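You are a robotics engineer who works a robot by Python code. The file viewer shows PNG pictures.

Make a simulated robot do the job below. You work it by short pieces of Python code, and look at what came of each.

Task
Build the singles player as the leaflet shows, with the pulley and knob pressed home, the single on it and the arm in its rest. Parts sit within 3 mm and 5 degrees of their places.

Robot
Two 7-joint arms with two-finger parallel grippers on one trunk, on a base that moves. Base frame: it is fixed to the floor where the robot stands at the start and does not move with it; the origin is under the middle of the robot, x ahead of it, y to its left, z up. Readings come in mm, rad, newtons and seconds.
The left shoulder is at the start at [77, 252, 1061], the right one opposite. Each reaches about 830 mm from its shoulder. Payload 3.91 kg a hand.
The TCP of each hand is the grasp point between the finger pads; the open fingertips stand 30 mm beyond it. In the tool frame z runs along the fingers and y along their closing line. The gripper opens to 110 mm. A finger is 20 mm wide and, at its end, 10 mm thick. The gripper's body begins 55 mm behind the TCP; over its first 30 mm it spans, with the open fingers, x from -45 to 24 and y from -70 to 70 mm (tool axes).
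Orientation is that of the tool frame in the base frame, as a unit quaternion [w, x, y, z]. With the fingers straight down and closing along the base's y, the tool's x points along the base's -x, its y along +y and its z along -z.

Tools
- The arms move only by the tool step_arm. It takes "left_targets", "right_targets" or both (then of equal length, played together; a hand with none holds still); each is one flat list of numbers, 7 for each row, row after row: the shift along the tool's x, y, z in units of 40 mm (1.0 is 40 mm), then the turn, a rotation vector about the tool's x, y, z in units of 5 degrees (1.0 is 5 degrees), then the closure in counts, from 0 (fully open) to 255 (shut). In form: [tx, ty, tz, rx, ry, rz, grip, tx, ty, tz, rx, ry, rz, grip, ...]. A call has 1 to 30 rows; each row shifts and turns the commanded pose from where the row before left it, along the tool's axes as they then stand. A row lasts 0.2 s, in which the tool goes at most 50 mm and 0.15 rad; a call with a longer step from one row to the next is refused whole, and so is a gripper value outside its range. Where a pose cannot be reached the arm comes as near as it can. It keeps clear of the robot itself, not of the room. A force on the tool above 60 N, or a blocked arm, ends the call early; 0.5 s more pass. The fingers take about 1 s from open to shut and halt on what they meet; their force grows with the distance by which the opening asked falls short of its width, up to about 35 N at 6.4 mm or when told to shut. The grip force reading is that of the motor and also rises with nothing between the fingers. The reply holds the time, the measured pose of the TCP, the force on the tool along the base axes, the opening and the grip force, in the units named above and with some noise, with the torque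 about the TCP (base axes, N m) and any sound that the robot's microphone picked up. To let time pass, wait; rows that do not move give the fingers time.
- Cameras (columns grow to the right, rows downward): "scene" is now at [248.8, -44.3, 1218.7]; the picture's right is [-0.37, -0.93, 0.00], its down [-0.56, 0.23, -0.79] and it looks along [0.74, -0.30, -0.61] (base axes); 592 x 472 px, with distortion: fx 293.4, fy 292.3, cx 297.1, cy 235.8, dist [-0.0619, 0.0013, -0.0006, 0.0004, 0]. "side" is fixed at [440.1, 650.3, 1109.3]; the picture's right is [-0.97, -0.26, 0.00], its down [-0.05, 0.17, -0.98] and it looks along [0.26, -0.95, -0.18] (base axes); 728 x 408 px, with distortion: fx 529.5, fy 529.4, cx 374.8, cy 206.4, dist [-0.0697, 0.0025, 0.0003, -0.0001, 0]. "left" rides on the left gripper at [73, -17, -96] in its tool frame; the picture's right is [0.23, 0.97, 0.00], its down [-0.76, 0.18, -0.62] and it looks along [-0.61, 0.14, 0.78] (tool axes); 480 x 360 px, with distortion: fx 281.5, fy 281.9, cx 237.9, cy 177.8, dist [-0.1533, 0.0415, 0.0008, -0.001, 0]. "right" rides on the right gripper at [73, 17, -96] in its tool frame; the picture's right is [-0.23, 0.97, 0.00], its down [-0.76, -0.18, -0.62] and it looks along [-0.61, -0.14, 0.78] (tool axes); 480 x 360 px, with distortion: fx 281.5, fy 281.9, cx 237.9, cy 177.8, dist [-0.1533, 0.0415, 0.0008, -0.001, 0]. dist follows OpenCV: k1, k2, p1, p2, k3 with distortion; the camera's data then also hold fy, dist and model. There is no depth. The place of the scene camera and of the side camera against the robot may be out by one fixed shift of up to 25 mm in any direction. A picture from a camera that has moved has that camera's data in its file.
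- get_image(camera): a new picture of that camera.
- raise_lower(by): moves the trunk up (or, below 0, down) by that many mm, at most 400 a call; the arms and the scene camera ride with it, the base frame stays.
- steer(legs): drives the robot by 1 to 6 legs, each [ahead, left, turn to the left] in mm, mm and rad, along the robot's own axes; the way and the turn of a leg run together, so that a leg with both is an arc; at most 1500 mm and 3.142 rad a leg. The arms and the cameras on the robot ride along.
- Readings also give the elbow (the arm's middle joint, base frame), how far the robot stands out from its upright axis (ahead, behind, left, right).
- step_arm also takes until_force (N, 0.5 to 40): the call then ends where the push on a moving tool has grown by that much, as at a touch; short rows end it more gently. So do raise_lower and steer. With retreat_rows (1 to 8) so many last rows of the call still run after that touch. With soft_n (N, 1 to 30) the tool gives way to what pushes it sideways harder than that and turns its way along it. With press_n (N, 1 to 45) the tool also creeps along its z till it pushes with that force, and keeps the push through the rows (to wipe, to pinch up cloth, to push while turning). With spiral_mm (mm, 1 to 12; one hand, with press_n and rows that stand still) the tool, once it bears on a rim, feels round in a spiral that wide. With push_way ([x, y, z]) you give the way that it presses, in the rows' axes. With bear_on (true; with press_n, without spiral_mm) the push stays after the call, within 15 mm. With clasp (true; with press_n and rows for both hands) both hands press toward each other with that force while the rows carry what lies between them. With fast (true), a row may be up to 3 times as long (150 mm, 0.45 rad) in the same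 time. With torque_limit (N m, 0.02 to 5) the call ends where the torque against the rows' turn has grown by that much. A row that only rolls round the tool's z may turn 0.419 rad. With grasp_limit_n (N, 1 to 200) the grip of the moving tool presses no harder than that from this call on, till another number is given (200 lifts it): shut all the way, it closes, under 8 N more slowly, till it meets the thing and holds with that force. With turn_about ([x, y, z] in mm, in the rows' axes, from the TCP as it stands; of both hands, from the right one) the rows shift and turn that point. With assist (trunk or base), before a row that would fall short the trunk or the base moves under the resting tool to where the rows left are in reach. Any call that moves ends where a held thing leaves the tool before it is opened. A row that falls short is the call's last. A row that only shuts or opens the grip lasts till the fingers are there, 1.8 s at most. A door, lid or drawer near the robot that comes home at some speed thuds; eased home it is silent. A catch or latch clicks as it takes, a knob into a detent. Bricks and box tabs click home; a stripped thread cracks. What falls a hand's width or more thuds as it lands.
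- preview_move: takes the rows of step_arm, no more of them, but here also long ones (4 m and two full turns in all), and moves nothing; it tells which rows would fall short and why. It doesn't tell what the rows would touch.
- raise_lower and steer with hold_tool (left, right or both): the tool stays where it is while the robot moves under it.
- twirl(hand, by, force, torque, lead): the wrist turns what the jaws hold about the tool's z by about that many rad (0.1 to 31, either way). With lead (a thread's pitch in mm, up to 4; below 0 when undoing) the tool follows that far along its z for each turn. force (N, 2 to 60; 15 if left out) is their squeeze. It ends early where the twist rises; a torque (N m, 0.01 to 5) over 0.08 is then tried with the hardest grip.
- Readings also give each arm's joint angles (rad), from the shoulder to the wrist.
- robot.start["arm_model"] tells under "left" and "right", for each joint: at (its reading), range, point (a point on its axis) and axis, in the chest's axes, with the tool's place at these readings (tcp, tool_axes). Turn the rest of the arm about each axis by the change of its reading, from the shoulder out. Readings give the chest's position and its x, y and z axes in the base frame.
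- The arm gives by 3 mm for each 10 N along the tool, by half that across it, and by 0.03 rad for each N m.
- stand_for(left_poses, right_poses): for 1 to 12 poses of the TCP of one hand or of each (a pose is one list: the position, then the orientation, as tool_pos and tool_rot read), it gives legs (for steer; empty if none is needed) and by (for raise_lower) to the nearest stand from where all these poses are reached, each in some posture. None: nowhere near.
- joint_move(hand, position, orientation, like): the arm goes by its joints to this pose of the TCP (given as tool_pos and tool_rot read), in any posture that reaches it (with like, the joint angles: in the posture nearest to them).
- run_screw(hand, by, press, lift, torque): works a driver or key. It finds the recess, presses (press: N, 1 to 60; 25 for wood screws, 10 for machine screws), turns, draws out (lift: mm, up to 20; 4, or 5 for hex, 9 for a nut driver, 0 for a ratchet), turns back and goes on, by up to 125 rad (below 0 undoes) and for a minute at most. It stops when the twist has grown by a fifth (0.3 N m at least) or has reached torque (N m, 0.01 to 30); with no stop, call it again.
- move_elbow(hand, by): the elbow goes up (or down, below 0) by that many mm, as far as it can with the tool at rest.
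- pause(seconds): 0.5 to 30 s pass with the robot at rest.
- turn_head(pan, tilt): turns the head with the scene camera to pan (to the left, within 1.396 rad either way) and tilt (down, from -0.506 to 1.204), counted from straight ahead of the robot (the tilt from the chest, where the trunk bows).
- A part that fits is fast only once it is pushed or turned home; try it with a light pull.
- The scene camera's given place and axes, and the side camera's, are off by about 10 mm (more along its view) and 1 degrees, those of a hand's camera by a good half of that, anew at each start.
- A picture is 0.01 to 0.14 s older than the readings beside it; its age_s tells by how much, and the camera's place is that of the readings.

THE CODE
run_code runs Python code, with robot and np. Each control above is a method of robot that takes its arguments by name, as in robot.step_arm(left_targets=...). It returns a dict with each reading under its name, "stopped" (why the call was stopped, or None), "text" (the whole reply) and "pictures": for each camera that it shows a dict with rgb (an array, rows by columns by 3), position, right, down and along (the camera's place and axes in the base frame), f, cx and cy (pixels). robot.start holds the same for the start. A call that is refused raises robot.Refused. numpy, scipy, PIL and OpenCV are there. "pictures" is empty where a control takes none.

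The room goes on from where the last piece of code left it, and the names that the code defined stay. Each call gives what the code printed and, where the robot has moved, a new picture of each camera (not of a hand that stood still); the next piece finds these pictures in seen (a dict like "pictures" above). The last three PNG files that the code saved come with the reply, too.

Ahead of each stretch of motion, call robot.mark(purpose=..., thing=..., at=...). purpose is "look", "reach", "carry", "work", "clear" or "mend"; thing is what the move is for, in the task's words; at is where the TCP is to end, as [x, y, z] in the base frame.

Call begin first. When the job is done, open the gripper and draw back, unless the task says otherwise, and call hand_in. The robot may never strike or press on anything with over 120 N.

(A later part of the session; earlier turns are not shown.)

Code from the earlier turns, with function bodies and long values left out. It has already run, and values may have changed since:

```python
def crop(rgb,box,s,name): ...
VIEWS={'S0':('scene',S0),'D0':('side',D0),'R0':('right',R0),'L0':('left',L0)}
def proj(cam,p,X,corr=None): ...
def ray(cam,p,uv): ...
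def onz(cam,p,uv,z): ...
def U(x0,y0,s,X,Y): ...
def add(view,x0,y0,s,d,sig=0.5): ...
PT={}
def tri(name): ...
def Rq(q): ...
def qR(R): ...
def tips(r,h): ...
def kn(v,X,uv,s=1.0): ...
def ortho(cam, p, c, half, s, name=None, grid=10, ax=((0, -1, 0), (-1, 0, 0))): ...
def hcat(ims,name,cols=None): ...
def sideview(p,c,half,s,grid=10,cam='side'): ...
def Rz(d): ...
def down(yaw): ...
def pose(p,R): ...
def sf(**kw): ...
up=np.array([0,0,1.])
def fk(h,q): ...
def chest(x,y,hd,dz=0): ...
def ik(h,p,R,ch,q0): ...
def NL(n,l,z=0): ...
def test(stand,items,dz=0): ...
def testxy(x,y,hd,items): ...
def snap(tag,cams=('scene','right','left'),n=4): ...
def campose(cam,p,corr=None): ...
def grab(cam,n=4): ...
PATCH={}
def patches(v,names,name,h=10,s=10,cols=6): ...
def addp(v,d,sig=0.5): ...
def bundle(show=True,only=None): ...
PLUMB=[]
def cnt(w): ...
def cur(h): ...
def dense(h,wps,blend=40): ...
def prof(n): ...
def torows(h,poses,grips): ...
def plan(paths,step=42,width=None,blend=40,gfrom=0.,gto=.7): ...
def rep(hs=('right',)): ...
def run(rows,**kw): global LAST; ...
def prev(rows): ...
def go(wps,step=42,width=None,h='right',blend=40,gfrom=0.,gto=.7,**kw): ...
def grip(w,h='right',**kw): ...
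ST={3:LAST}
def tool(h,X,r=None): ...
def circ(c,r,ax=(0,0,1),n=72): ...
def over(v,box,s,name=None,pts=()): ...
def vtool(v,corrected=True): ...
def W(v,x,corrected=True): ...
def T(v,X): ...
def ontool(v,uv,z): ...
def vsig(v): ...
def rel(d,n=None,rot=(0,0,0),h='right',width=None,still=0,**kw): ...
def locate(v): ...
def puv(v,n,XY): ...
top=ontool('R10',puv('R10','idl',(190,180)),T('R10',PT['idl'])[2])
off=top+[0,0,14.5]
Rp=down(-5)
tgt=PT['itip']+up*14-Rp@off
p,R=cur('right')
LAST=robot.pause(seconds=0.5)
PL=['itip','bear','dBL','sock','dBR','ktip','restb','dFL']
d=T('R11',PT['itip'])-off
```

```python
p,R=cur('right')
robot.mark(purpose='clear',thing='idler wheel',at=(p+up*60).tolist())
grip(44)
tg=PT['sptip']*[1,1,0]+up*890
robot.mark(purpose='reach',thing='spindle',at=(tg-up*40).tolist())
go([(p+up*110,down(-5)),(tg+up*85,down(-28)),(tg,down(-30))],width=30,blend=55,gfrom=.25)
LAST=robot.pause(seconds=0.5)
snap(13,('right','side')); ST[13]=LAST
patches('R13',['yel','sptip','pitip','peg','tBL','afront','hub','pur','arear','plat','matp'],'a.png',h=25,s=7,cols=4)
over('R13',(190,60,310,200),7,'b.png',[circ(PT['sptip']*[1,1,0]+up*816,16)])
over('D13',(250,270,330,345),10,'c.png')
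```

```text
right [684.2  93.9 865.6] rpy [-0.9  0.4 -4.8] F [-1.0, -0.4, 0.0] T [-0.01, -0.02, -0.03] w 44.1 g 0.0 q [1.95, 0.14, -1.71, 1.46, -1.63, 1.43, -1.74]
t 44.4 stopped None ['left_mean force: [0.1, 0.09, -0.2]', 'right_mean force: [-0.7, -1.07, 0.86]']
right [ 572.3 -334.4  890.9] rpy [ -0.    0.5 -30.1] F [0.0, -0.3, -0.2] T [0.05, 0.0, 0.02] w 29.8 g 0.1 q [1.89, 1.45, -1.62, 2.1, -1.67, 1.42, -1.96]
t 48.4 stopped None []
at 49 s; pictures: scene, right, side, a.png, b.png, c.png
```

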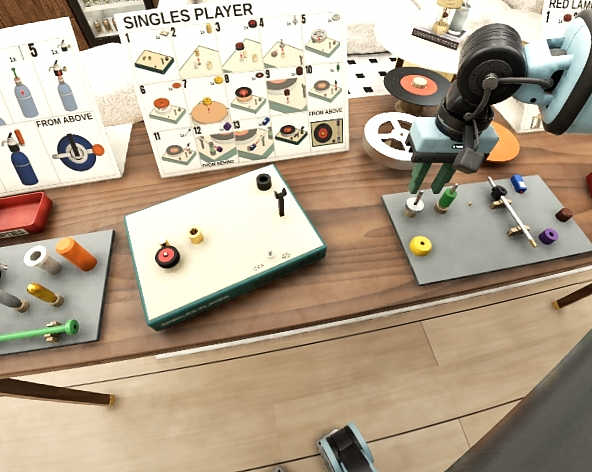

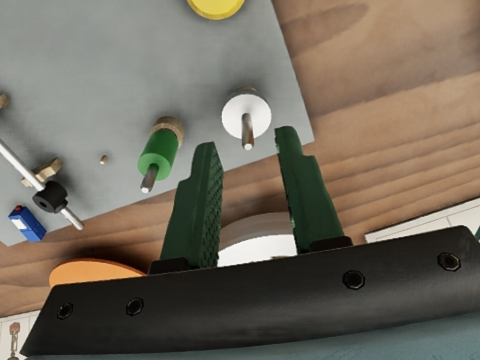

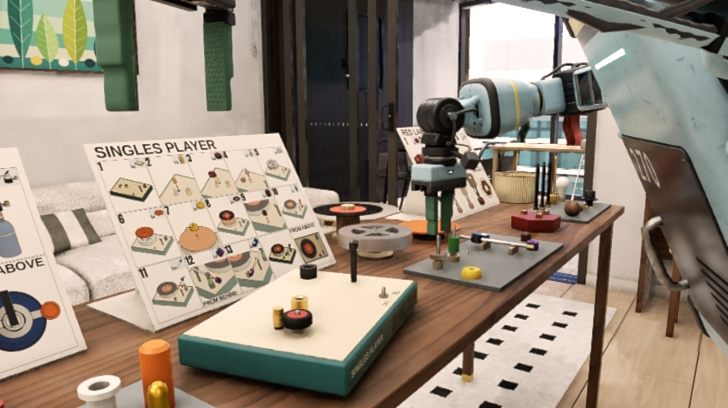

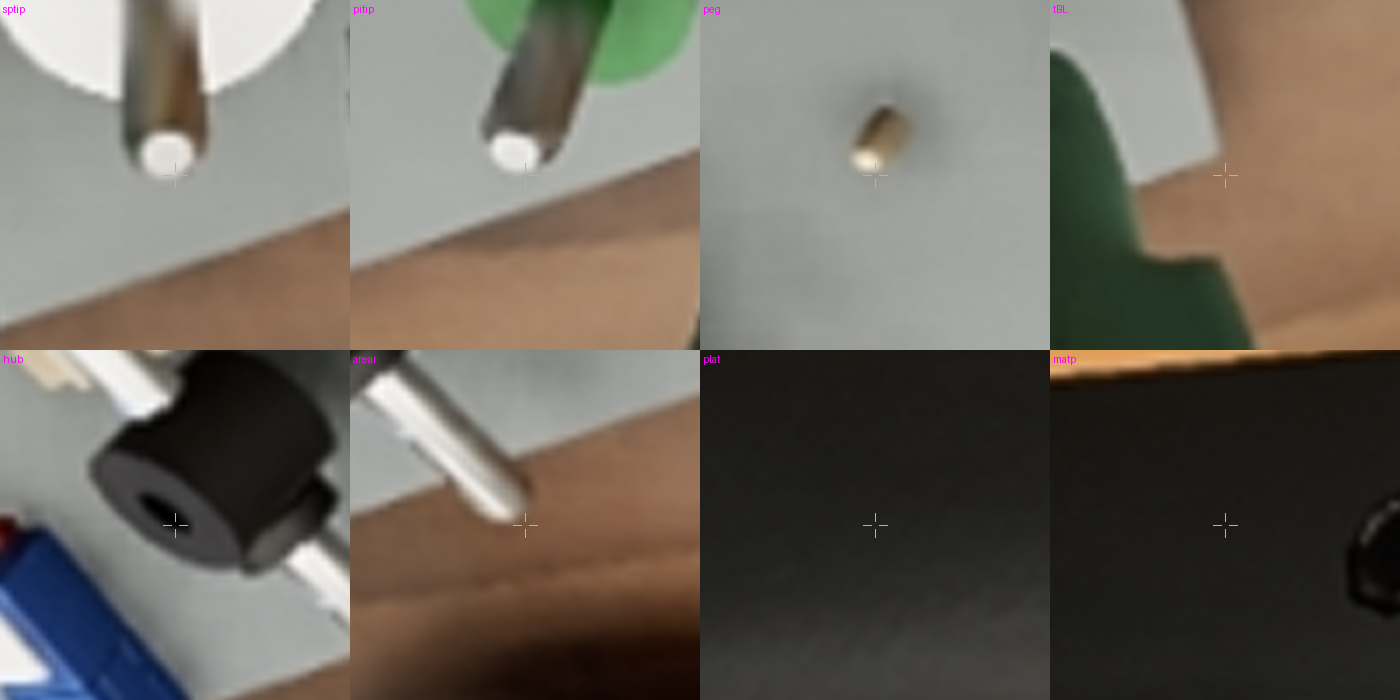

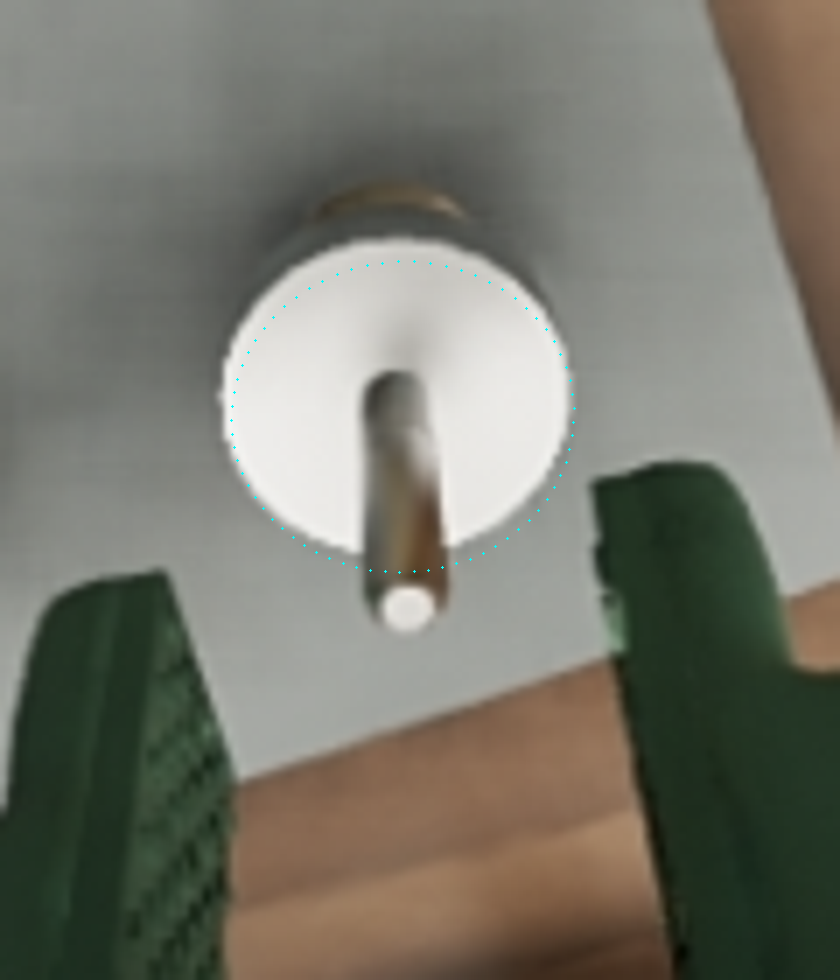

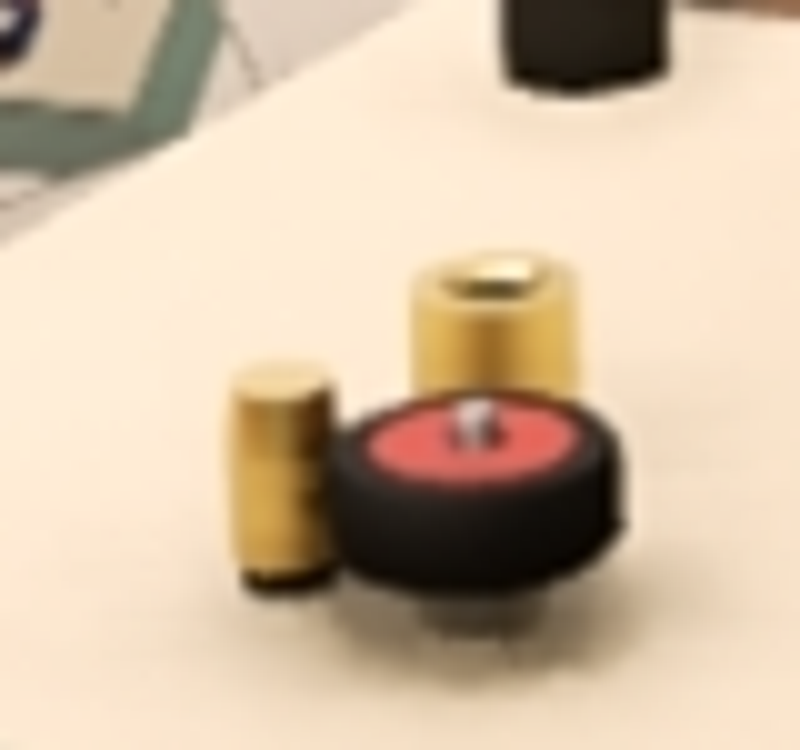

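```python
addp('R13',dict(sptip=(167,154),pitip=(515,151),peg=(867,160),tBL=(1222,155),hub=(166,511),arear=(516,511)),0.4)
add('R13',190,60,7,dict(spfl=(397,400))); add('S0',330,150,5,dict(spfl=(256,597))); add('D0',300,180,5,dict(spfl=(689,371))); add('R0',0,60,6,dict(spfl=(966,673)))
bundle(only=('sptip','spfl','pitip','hub','arear','afront'))
d=T('R13',PT['spfl']); print(vtool('R13')[0],d,T('R13',PT['sptip']))
p,R=cur('right'); tp,tR=vtool('R13')
tg=p+((PT['spfl']+PT['sptip'])/2*[1,1,0]+up*(PT['spfl'][2]+34)-tp)
go([(tg,down(-30))],step=14)
LAST=robot.pause(seconds=0.5)
snap(14,('right',)); VIEWS['R14'][1]['_v']=VIEWS['R13'][1]['_v'].copy(); print(T('R14',PT['spfl']),T('R14',PT['sptip']))
patches('R14',['yel','sptip','spfl','pitip','peg','tBL','hub','arear'],'a.png',h=35,s=5,cols=4)
```

```text
S0 rms 0.27 [-1.5  1.3 -1.2] [] | D0 rms 0.31 [ 0. -0. -0.] [('tBL', [-0.4, -1.1])] | R0 rms 0.28 [-0.4  0.3  0.3] [] | L0 rms 0.46 [-0.1  0.2  1.1] [('itip', [0.2, 1.4])] | S2 rms 0.18 [ 3.9 -1.3 -1.9] [] | R2 rms 0.25 [0.5 1.1 0.1] [] | R3 rms 0.09 [ 0.4  0.2 -0.1] [] | R4 rms 0.09 [ 1.3 -0.5 -1.3] [] | R6 rms 0.21 [-0.9 -1.8  1.1] [] | R7 rms 0.16 [-0.7  0.   1.5] [] | R9 rms 0.23 [-0.2  0.   0.9] [] | R10 rms 0.16 [-0.   0.6  0.1] [] | R11 rms 0.10 [-0.9 -0.6  0.3] [] | R13 rms 0.09 [ 1.5 -0.7  0.3] [] | 
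scene [-9.8 -0.4 27.1] [-0.7, 0.1, -0.88] sd [4.3 4.4 4.4]
side [-2.  21.6  5.5] [-0.03, 0.49, 0.22] sd [1.3 1.3 2.4]
right [-4.5 -4.4 -0.4] [0.39, -0.1, 0.23] sd [0.3 0.5 0.5]
left [ 0.3 -2.2 -4. ] [0.07, -0.2, -0.26] sd [1.  0.8 0.6]
sptip [ 574.6 -335.8  851.9] [0.8 0.8 1. ]
pitip [ 551.2 -397.   859.2] [0.8 1.2 1.3]
hub [ 509.6 -520.   814.8] [0.9 2.1 1.8]
afront [ 390.6 -470.1  807.3] [0.8 1.3 1.2]
arear [ 551.9 -534.1  805.9] [1.1 2.2 1.8]
spfl [ 574.6 -335.8  815.3] [0.9 0.9 1.3]
[ 572.4 -334.7  889.9] [-2.9  0.1 74.6] [-2.7  0.1 37.9]
right [ 576.6 -335.6  850. ] rpy [  0.1  -0.2 -30.1] F [0.1, 0.6, -0.1] T [0.01, 0.04, 0.0] w 29.8 g 0.5 q [1.81, 1.42, -1.66, 2.06, -1.75, 1.32, -1.96]
t 50.4 stopped None []
[ 3.2 -1.  34. ] [ 3.1 -1.1 -2.6]
at 51 s; pictures: scene, right, side, a.png
```

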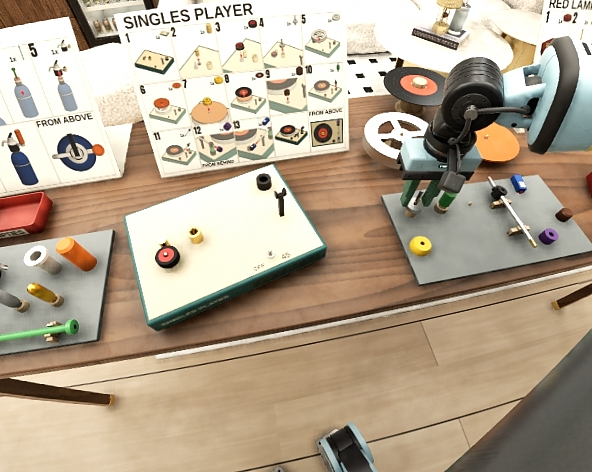

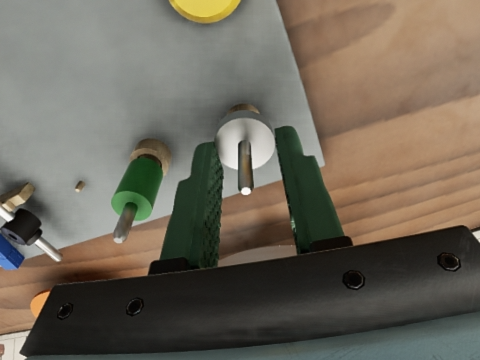

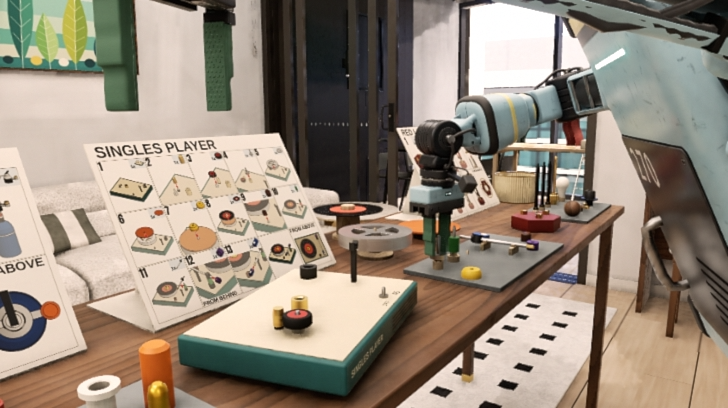

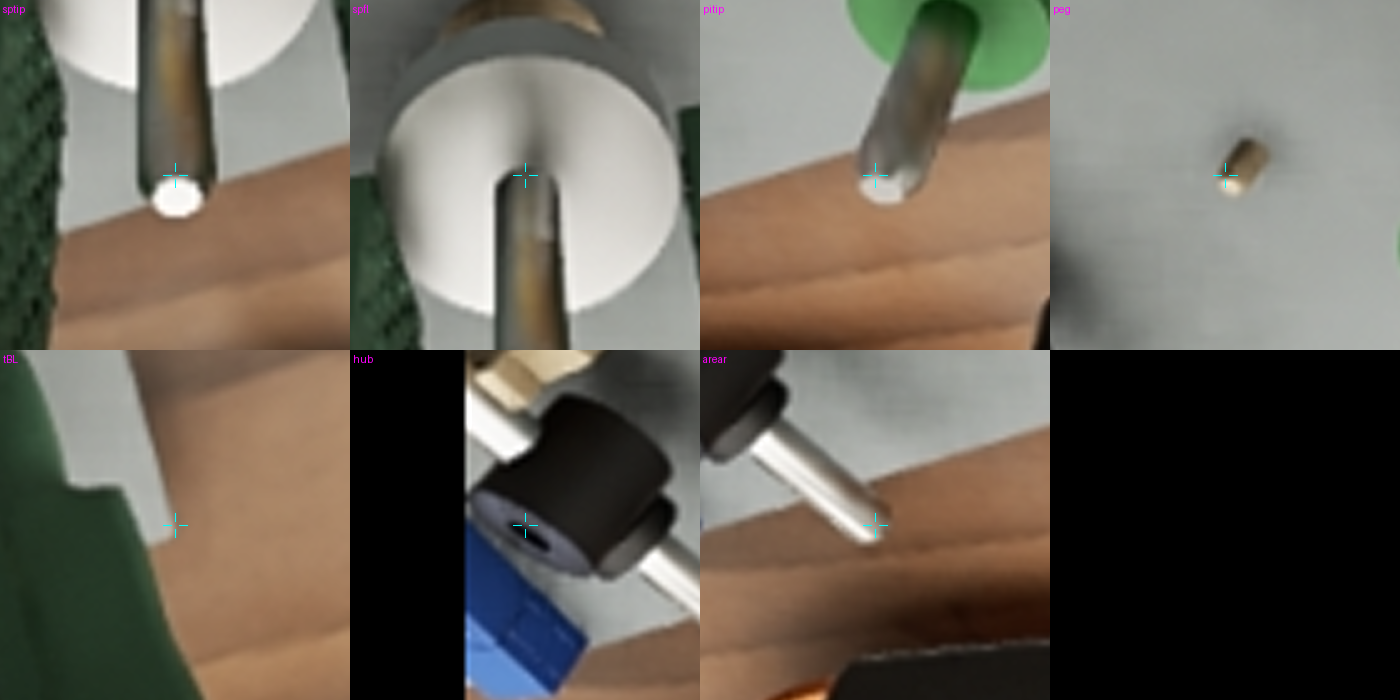

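```python
addp('R14',dict(sptip=(178,198),spfl=(529,192),pitip=(883,188),peg=(1230,186),tBL=(175,541),hub=(531,537),arear=(877,532)),0.4); locate('R14')
d=T('R14',PT['spfl']); print(d,T('R14',PT['sptip']))
assert abs(d[1])<1.3
grip(0,grasp_limit_n=25)
snap(15,('right',)); VIEWS['R15'][1]['_v']=VIEWS['R14'][1]['_v'].copy()
over('R15',(190,90,310,210),7,'b.png',[circ(PT['spfl'],16),[PT['sptip']]])
```

```text
R14 offset [-0.1  0.2  0.1] [0.01, 0.02, 0.1] res [ 0.1 -0.5 -0.2  0.3 -0.1  0.5  0.   0.1 -0.1 -0.2 -0.1 -0.6  0.3  0.2]
[ 1.  -1.2 33.8] [ 1.  -1.2 -2.9]
right [ 576.6 -335.7  850.1] rpy [ -0.1  -0.1 -30.1] F [-0.4, -0.8, -0.5] T [-0.01, -0.01, -0.02] w 5.9 g 30.8 q [1.81, 1.42, -1.66, 2.06, -1.75, 1.32, -1.96]
t 52.0 stopped None ['left_mean force: [-0.16, -0.03, 0.3]', 'right_mean force: [-0.09, -0.29, -0.03]']
at 52 s; pictures: scene, right, side, b.png
```

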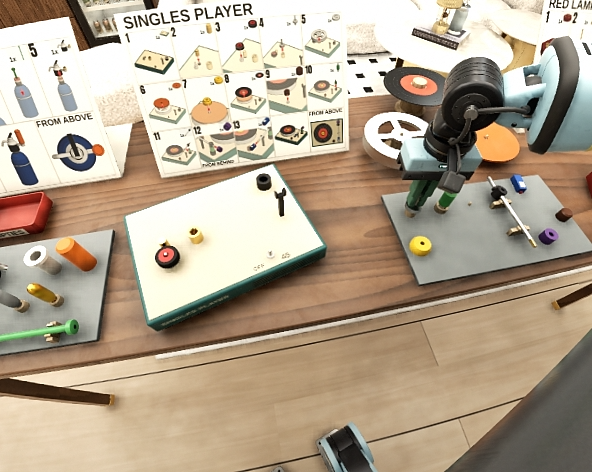

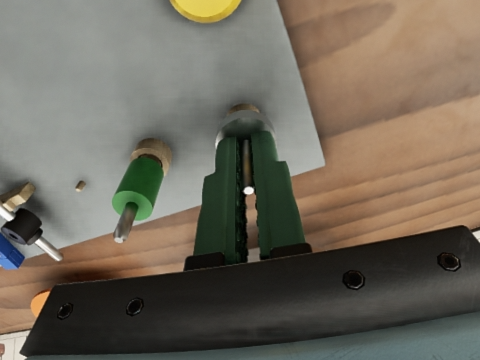

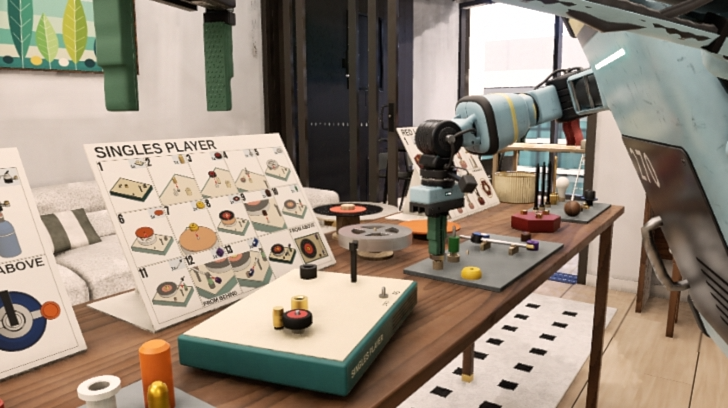

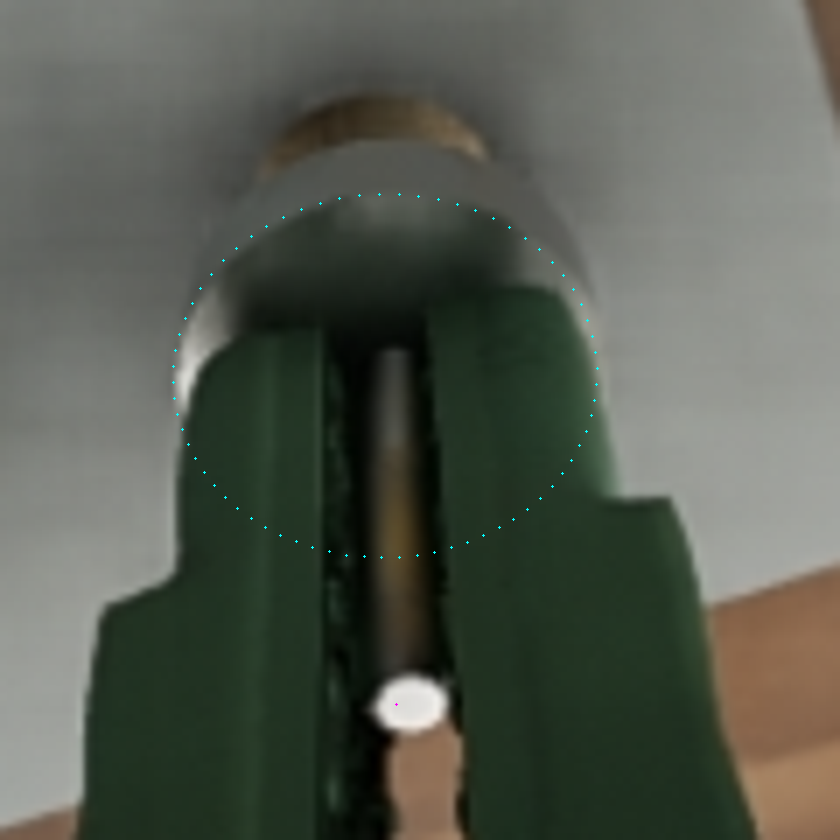

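```python
top=ontool('R15',U(190,90,7,411,704),-2.9); print(top); off=np.array([top[0],top[1],62])
Rp=down(-5); tgt=PT['bear']+up*16-Rp@off
robot.mark(purpose='carry',thing='spindle',at=(tgt-up*36).tolist())
p,R=cur('right')
go([(p+up*150,R),([tgt[0]-5,tgt[1]-15,1000],down(-7)),(tgt,Rp)],blend=60)
LAST=robot.pause(seconds=0.5); print(tgt)
snap(16,('right','side')); ST[16]=LAST
patches('R16',PL,'a.png',h=25,s=7,cols=4)
over('R16',(190,80,310,210),7,'b.png',[circ(W('R16',top+[0,0,36.7]),16),[W('R16',top)]])
over('D16',(260,255,340,335),12,'c.png',[circ(W('R16',top+[0,0,36.7]),16),[PT['bear'],W('R16',off)]])
```

```text
[ 0.9 -0.2 -2.9]
right [702.7  38.5 927.4] rpy [-0.2 -0.1 -4.8] F [0.3, -0.1, -0.5] T [0.03, 0.02, 0.01] w 5.8 g 30.9 q [2.04, 0.3, -1.64, 1.55, -1.57, 1.5, -1.81]
t 55.8 stopped None []
[703.9  40.6 926. ]
at 56 s; pictures: scene, right, side, a.png, b.png, c.png
```

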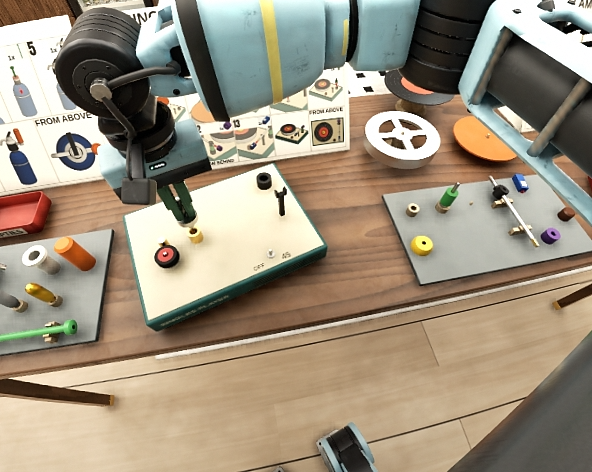

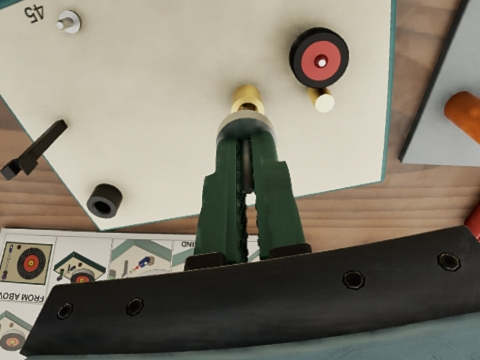

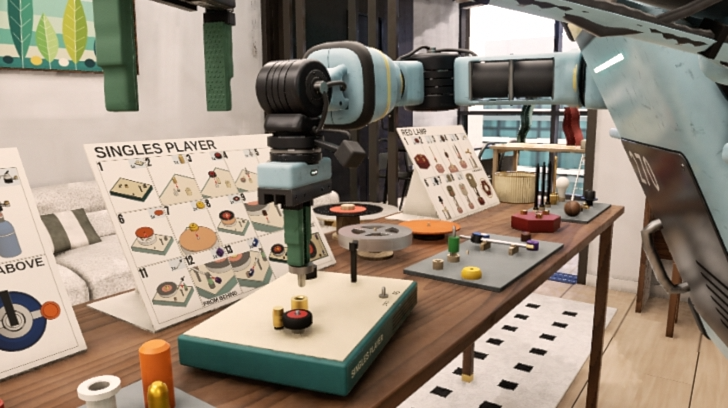

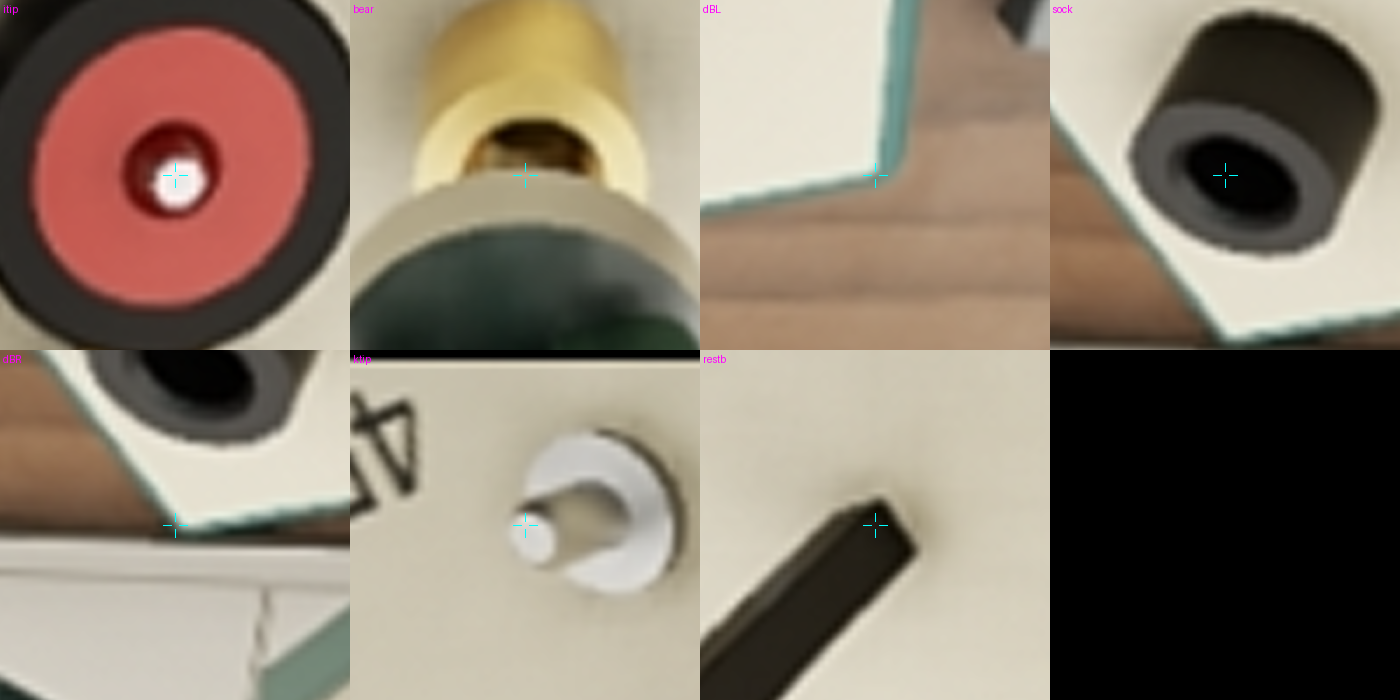

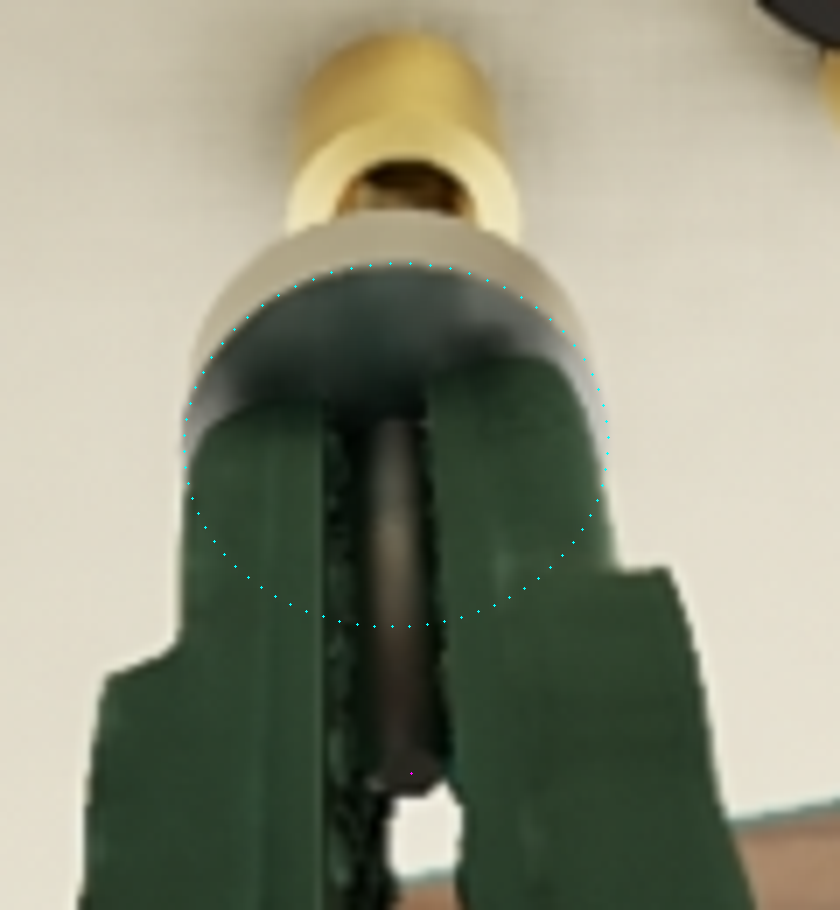

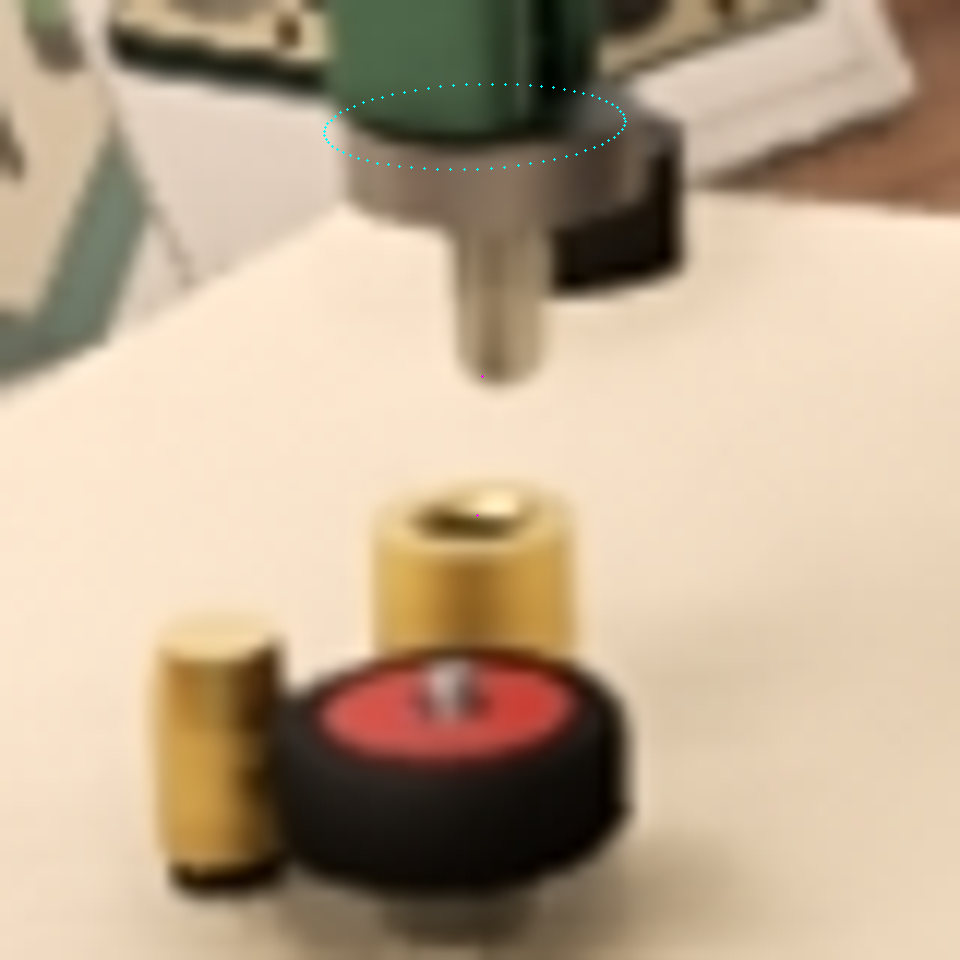

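```python
addp('R16',dict(itip=(179,184),bear=(531,184),dBL=(879,172),sock=(1233,179),dBR=(181,530),ktip=(533,538)),0.4)
bundle(only=('bear','ktip','sock'))
d=T('R16',PT['bear'])-off; print(vtool('R16')[0],d, (proj(*VIEWS['D16'],W('R16',off))[0]-[260,255]+.5)*12)
rel([d[0],d[1],d[2]-5],n=2,still=1)
snap(17,('right','side')); VIEWS['R17'][1]['_v']=VIEWS['R16'][1]['_v'].copy(); print(T('R17',PT['bear'])-off)
patches('R17',PL,'a.png',h=25,s=7,cols=4)
over('D17',(260,255,340,335),12,'c.png',[[PT['bear'],W('R17',off)]])
```

```text
S0 rms 0.26 [-1.5  1.2 -1.2] [] | D0 rms 0.32 [ 0. -0. -0.] [('tBL', [-0.4, -1.1])] | R0 rms 0.30 [-0.4  0.2  0.3] [] | L0 rms 0.47 [-0.1  0.3  1.2] [('itip', [0.2, 1.4])] | S2 rms 0.17 [ 3.9 -1.2 -1.9] [] | R2 rms 0.25 [0.6 1.1 0.2] [] | R3 rms 0.09 [ 0.4  0.2 -0.1] [] | R4 rms 0.09 [ 1.2 -0.6 -1.3] [] | R6 rms 0.22 [-0.7 -1.6  1. ] [] | R7 rms 0.20 [-0.6  0.1  1.5] [] | R9 rms 0.26 [-0.2 -0.1  0.9] [] | R10 rms 0.16 [0.  0.6 0.1] [] | R11 rms 0.11 [-0.8 -0.5  0.3] [] | R13 rms 0.09 [ 1.6 -0.7  0.3] [] | R14 rms 0.13 [-0.   0.3  0. ] [] | R16 rms 0.15 [-1.  -0.2  0. ] [] | 
scene [-9.8 -0.4 27.1] [-0.7, 0.1, -0.89] sd [4.3 4.4 4.4]
side [-2.2 21.7  5.4] [-0.03, 0.5, 0.21] sd [1.3 1.3 2.3]
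right [-4.5 -4.4 -0.5] [0.39, -0.1, 0.23] sd [0.3 0.4 0.5]
left [ 0.3 -2.1 -4. ] [0.11, -0.19, -0.26] sd [0.9 0.8 0.6]
bear [703.2  40.5 847.8] [0.8 0.7 1. ]
sock [ 750.8 -111.5  843.5] [0.9 0.8 1. ]
ktip [613.2 -50.5 840.3] [0.7 0.7 0.9]
[702.1  39.5 925.6] [-1.5  1.5 15.8] [492.5 375. ]
right [703.7  39.8 915.7] rpy [-0.2 -0.1 -4.8] F [-0.7, -0.1, -0.5] T [0.01, -0.03, 0.02] w 5.8 g 30.7 q [2.02, 0.29, -1.65, 1.54, -1.59, 1.49, -1.82]
t 57.1 stopped None []
[-0.4 -0.2  5.7]
at 57 s; pictures: scene, right, side, a.png, c.png
```

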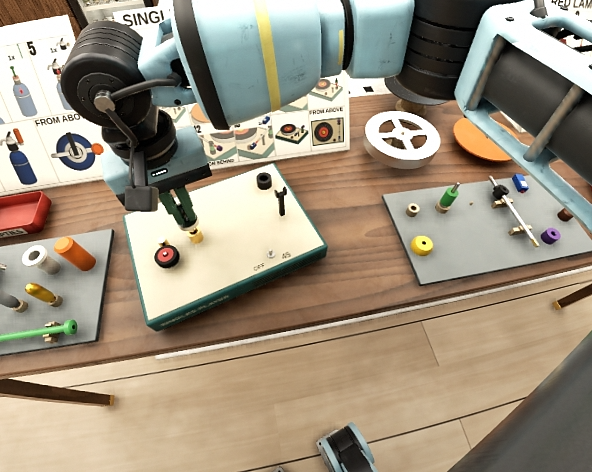

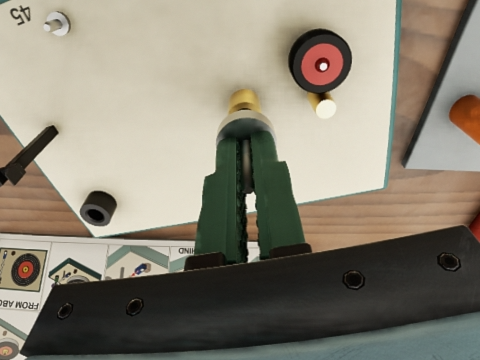

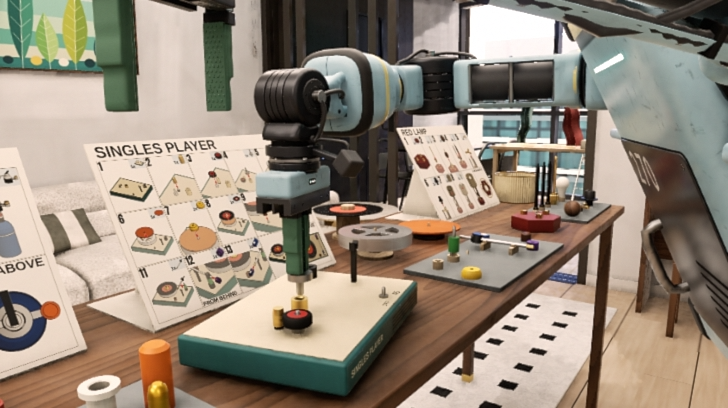

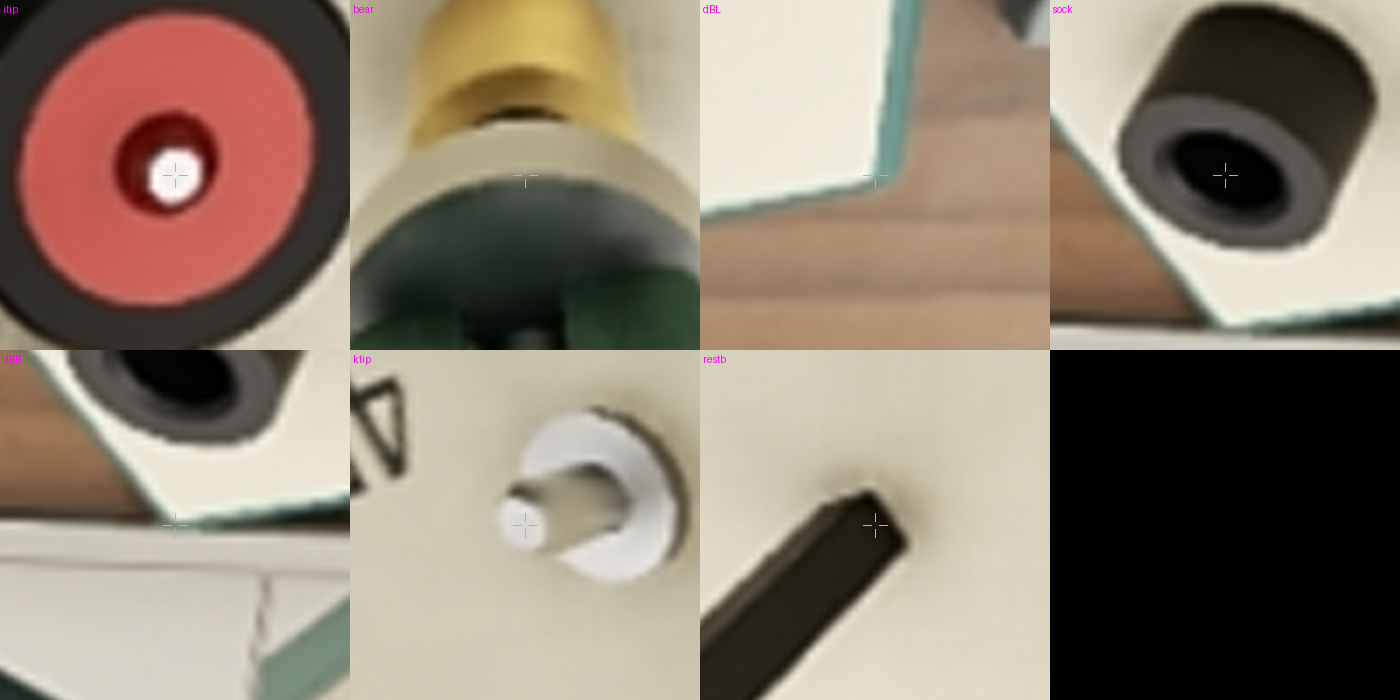

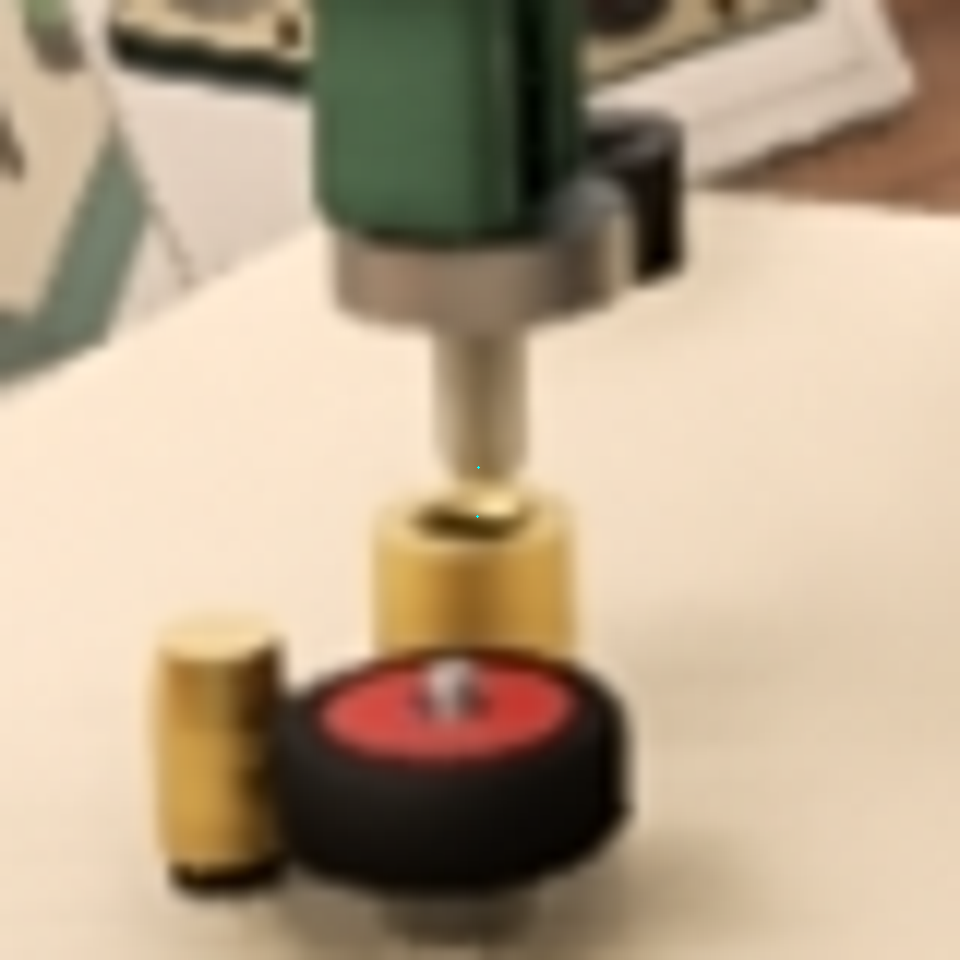

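```python
rel([-0.5,0,30],n=8,until_force=5)
snap(18,('right','side')); VIEWS['R18'][1]['_v']=VIEWS['R16'][1]['_v'].copy(); print(T('R18',PT['bear'])-off)
over('D18',(260,255,340,335),12,'c.png',[[PT['bear'],W('R18',off)]])
# platter measurements from earlier views
c=PT['plat']-up*2; print(PT['plat'])
hcat([ortho(*VIEWS[v],c,90,3.8,grid=10) for v in('S2','R2')],'a.png')
```

```text
right [705.1  40.8 891.9] rpy [-0.3 -0.1 -4.8] F [0.2, -1.0, -0.4] T [-0.09, 0.03, 0.0] w 5.8 g 31.2 q [1.98, 0.28, -1.67, 1.52, -1.62, 1.46, -1.82]
t 59.3 stopped stopped in row 8 (right hand): the force on the tool changed by as much as was asked; the commanded pose now lies on the row's line, as far along as the tool got ["stopped in row 8 (right hand): the force on the tool changed by as much as was asked; the commanded pose now lies on the row's line, as far along as the tool got"]
[  1.2   0.2 -18.2]
[ 723.6 -431.5  835.6]
at 59 s; pictures: scene, right, side, c.png, a.png
```

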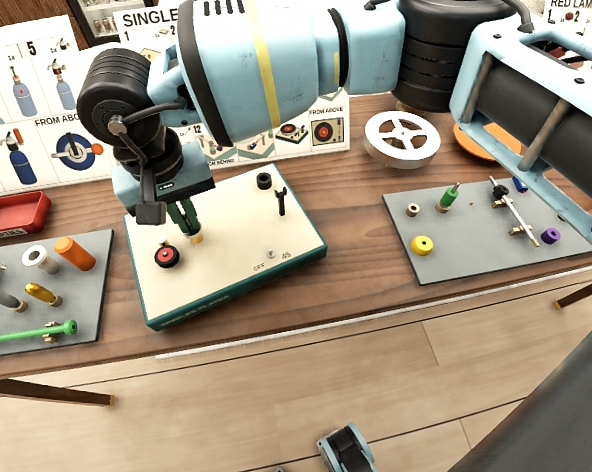

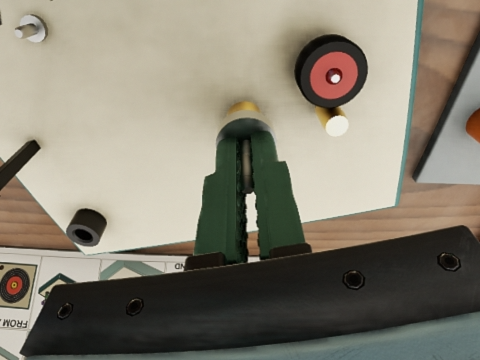

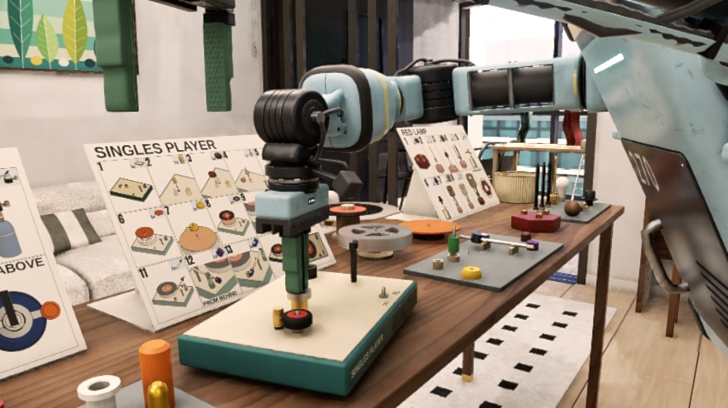

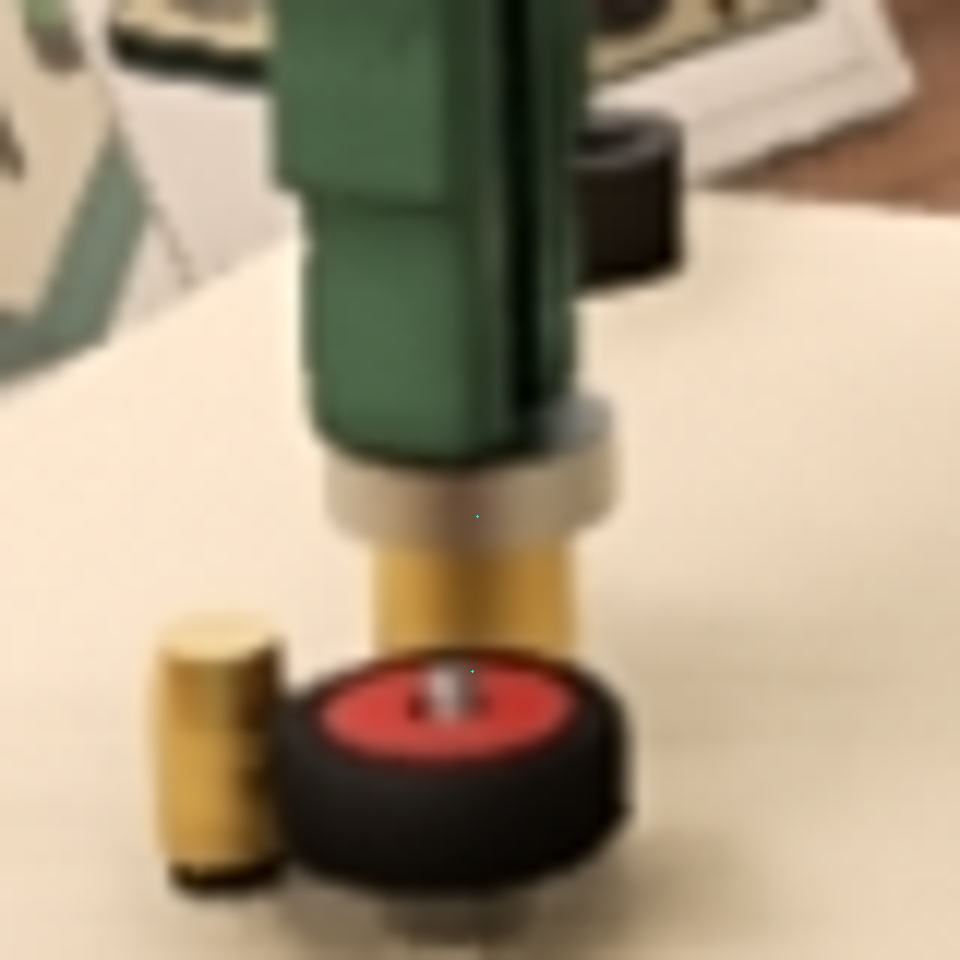

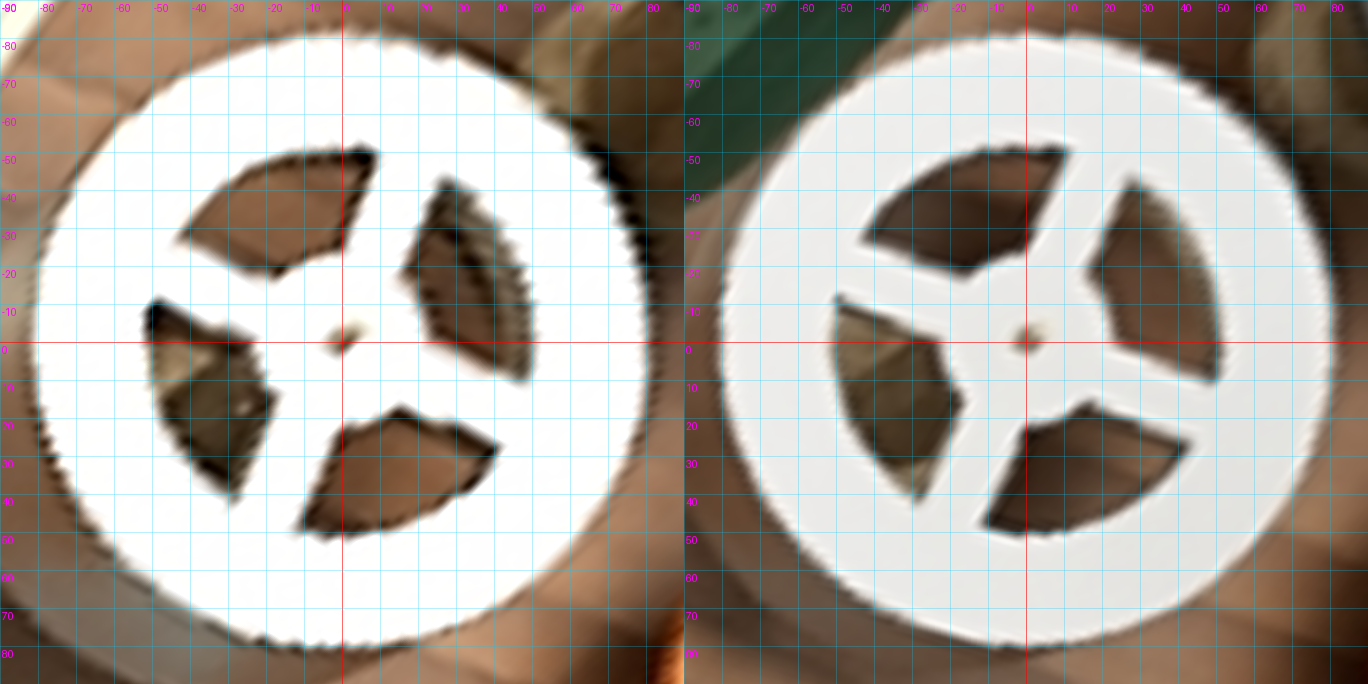

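```python
p,R=cur('right')
robot.mark(purpose='clear',thing='spindle',at=(p+up*60).tolist())
grip(24)
tg=PT['plat']*[1,1,0]+up*892
robot.mark(purpose='reach',thing='platter',at=(tg-up*42).tolist())
go([(p+up*95,down(-5)),(tg+up*95,down(-63)),(tg,down(-66))],width=62,blend=50,gfrom=.2)
LAST=robot.pause(seconds=0.5)
snap(19,('right','side','scene')); ST[19]=LAST
ortho(*VIEWS['R19'],PT['plat']-up*2,90,6,'a.png')
patches('R19',['pitip','peg','tBL','hub','arear','plat','matp','sinp','tBR'],'b.png',h=25,s=7,cols=4)
sideview(VIEWS['D19'][1],PT['bear']+up*15,(40,45),10,5).save('c.png')
```

```text
right [707.4  42.2 890. ] rpy [-0.3 -0.1 -4.8] F [0.7, 0.0, 0.1] T [-0.01, -0.03, 0.0] w 24.1 g 0.0 q [1.98, 0.28, -1.67, 1.52, -1.62, 1.46, -1.82]
t 59.9 stopped None ['left_mean force: [0.27, 0.19, -0.03]', 'right_mean force: [-0.18, -0.6, 0.27]']
right [ 723.1 -434.   890.1] rpy [  0.3   0.6 -66. ] F [0.2, -0.3, 0.4] T [0.05, 0.01, -0.04] w 61.1 g 0.0 q [1.98, 1.12, -1.66, 1.3, -1.55, 1.42, -1.82]
t 63.9 stopped None []
at 64 s; pictures: scene, right, side, a.png, b.png, c.png
```

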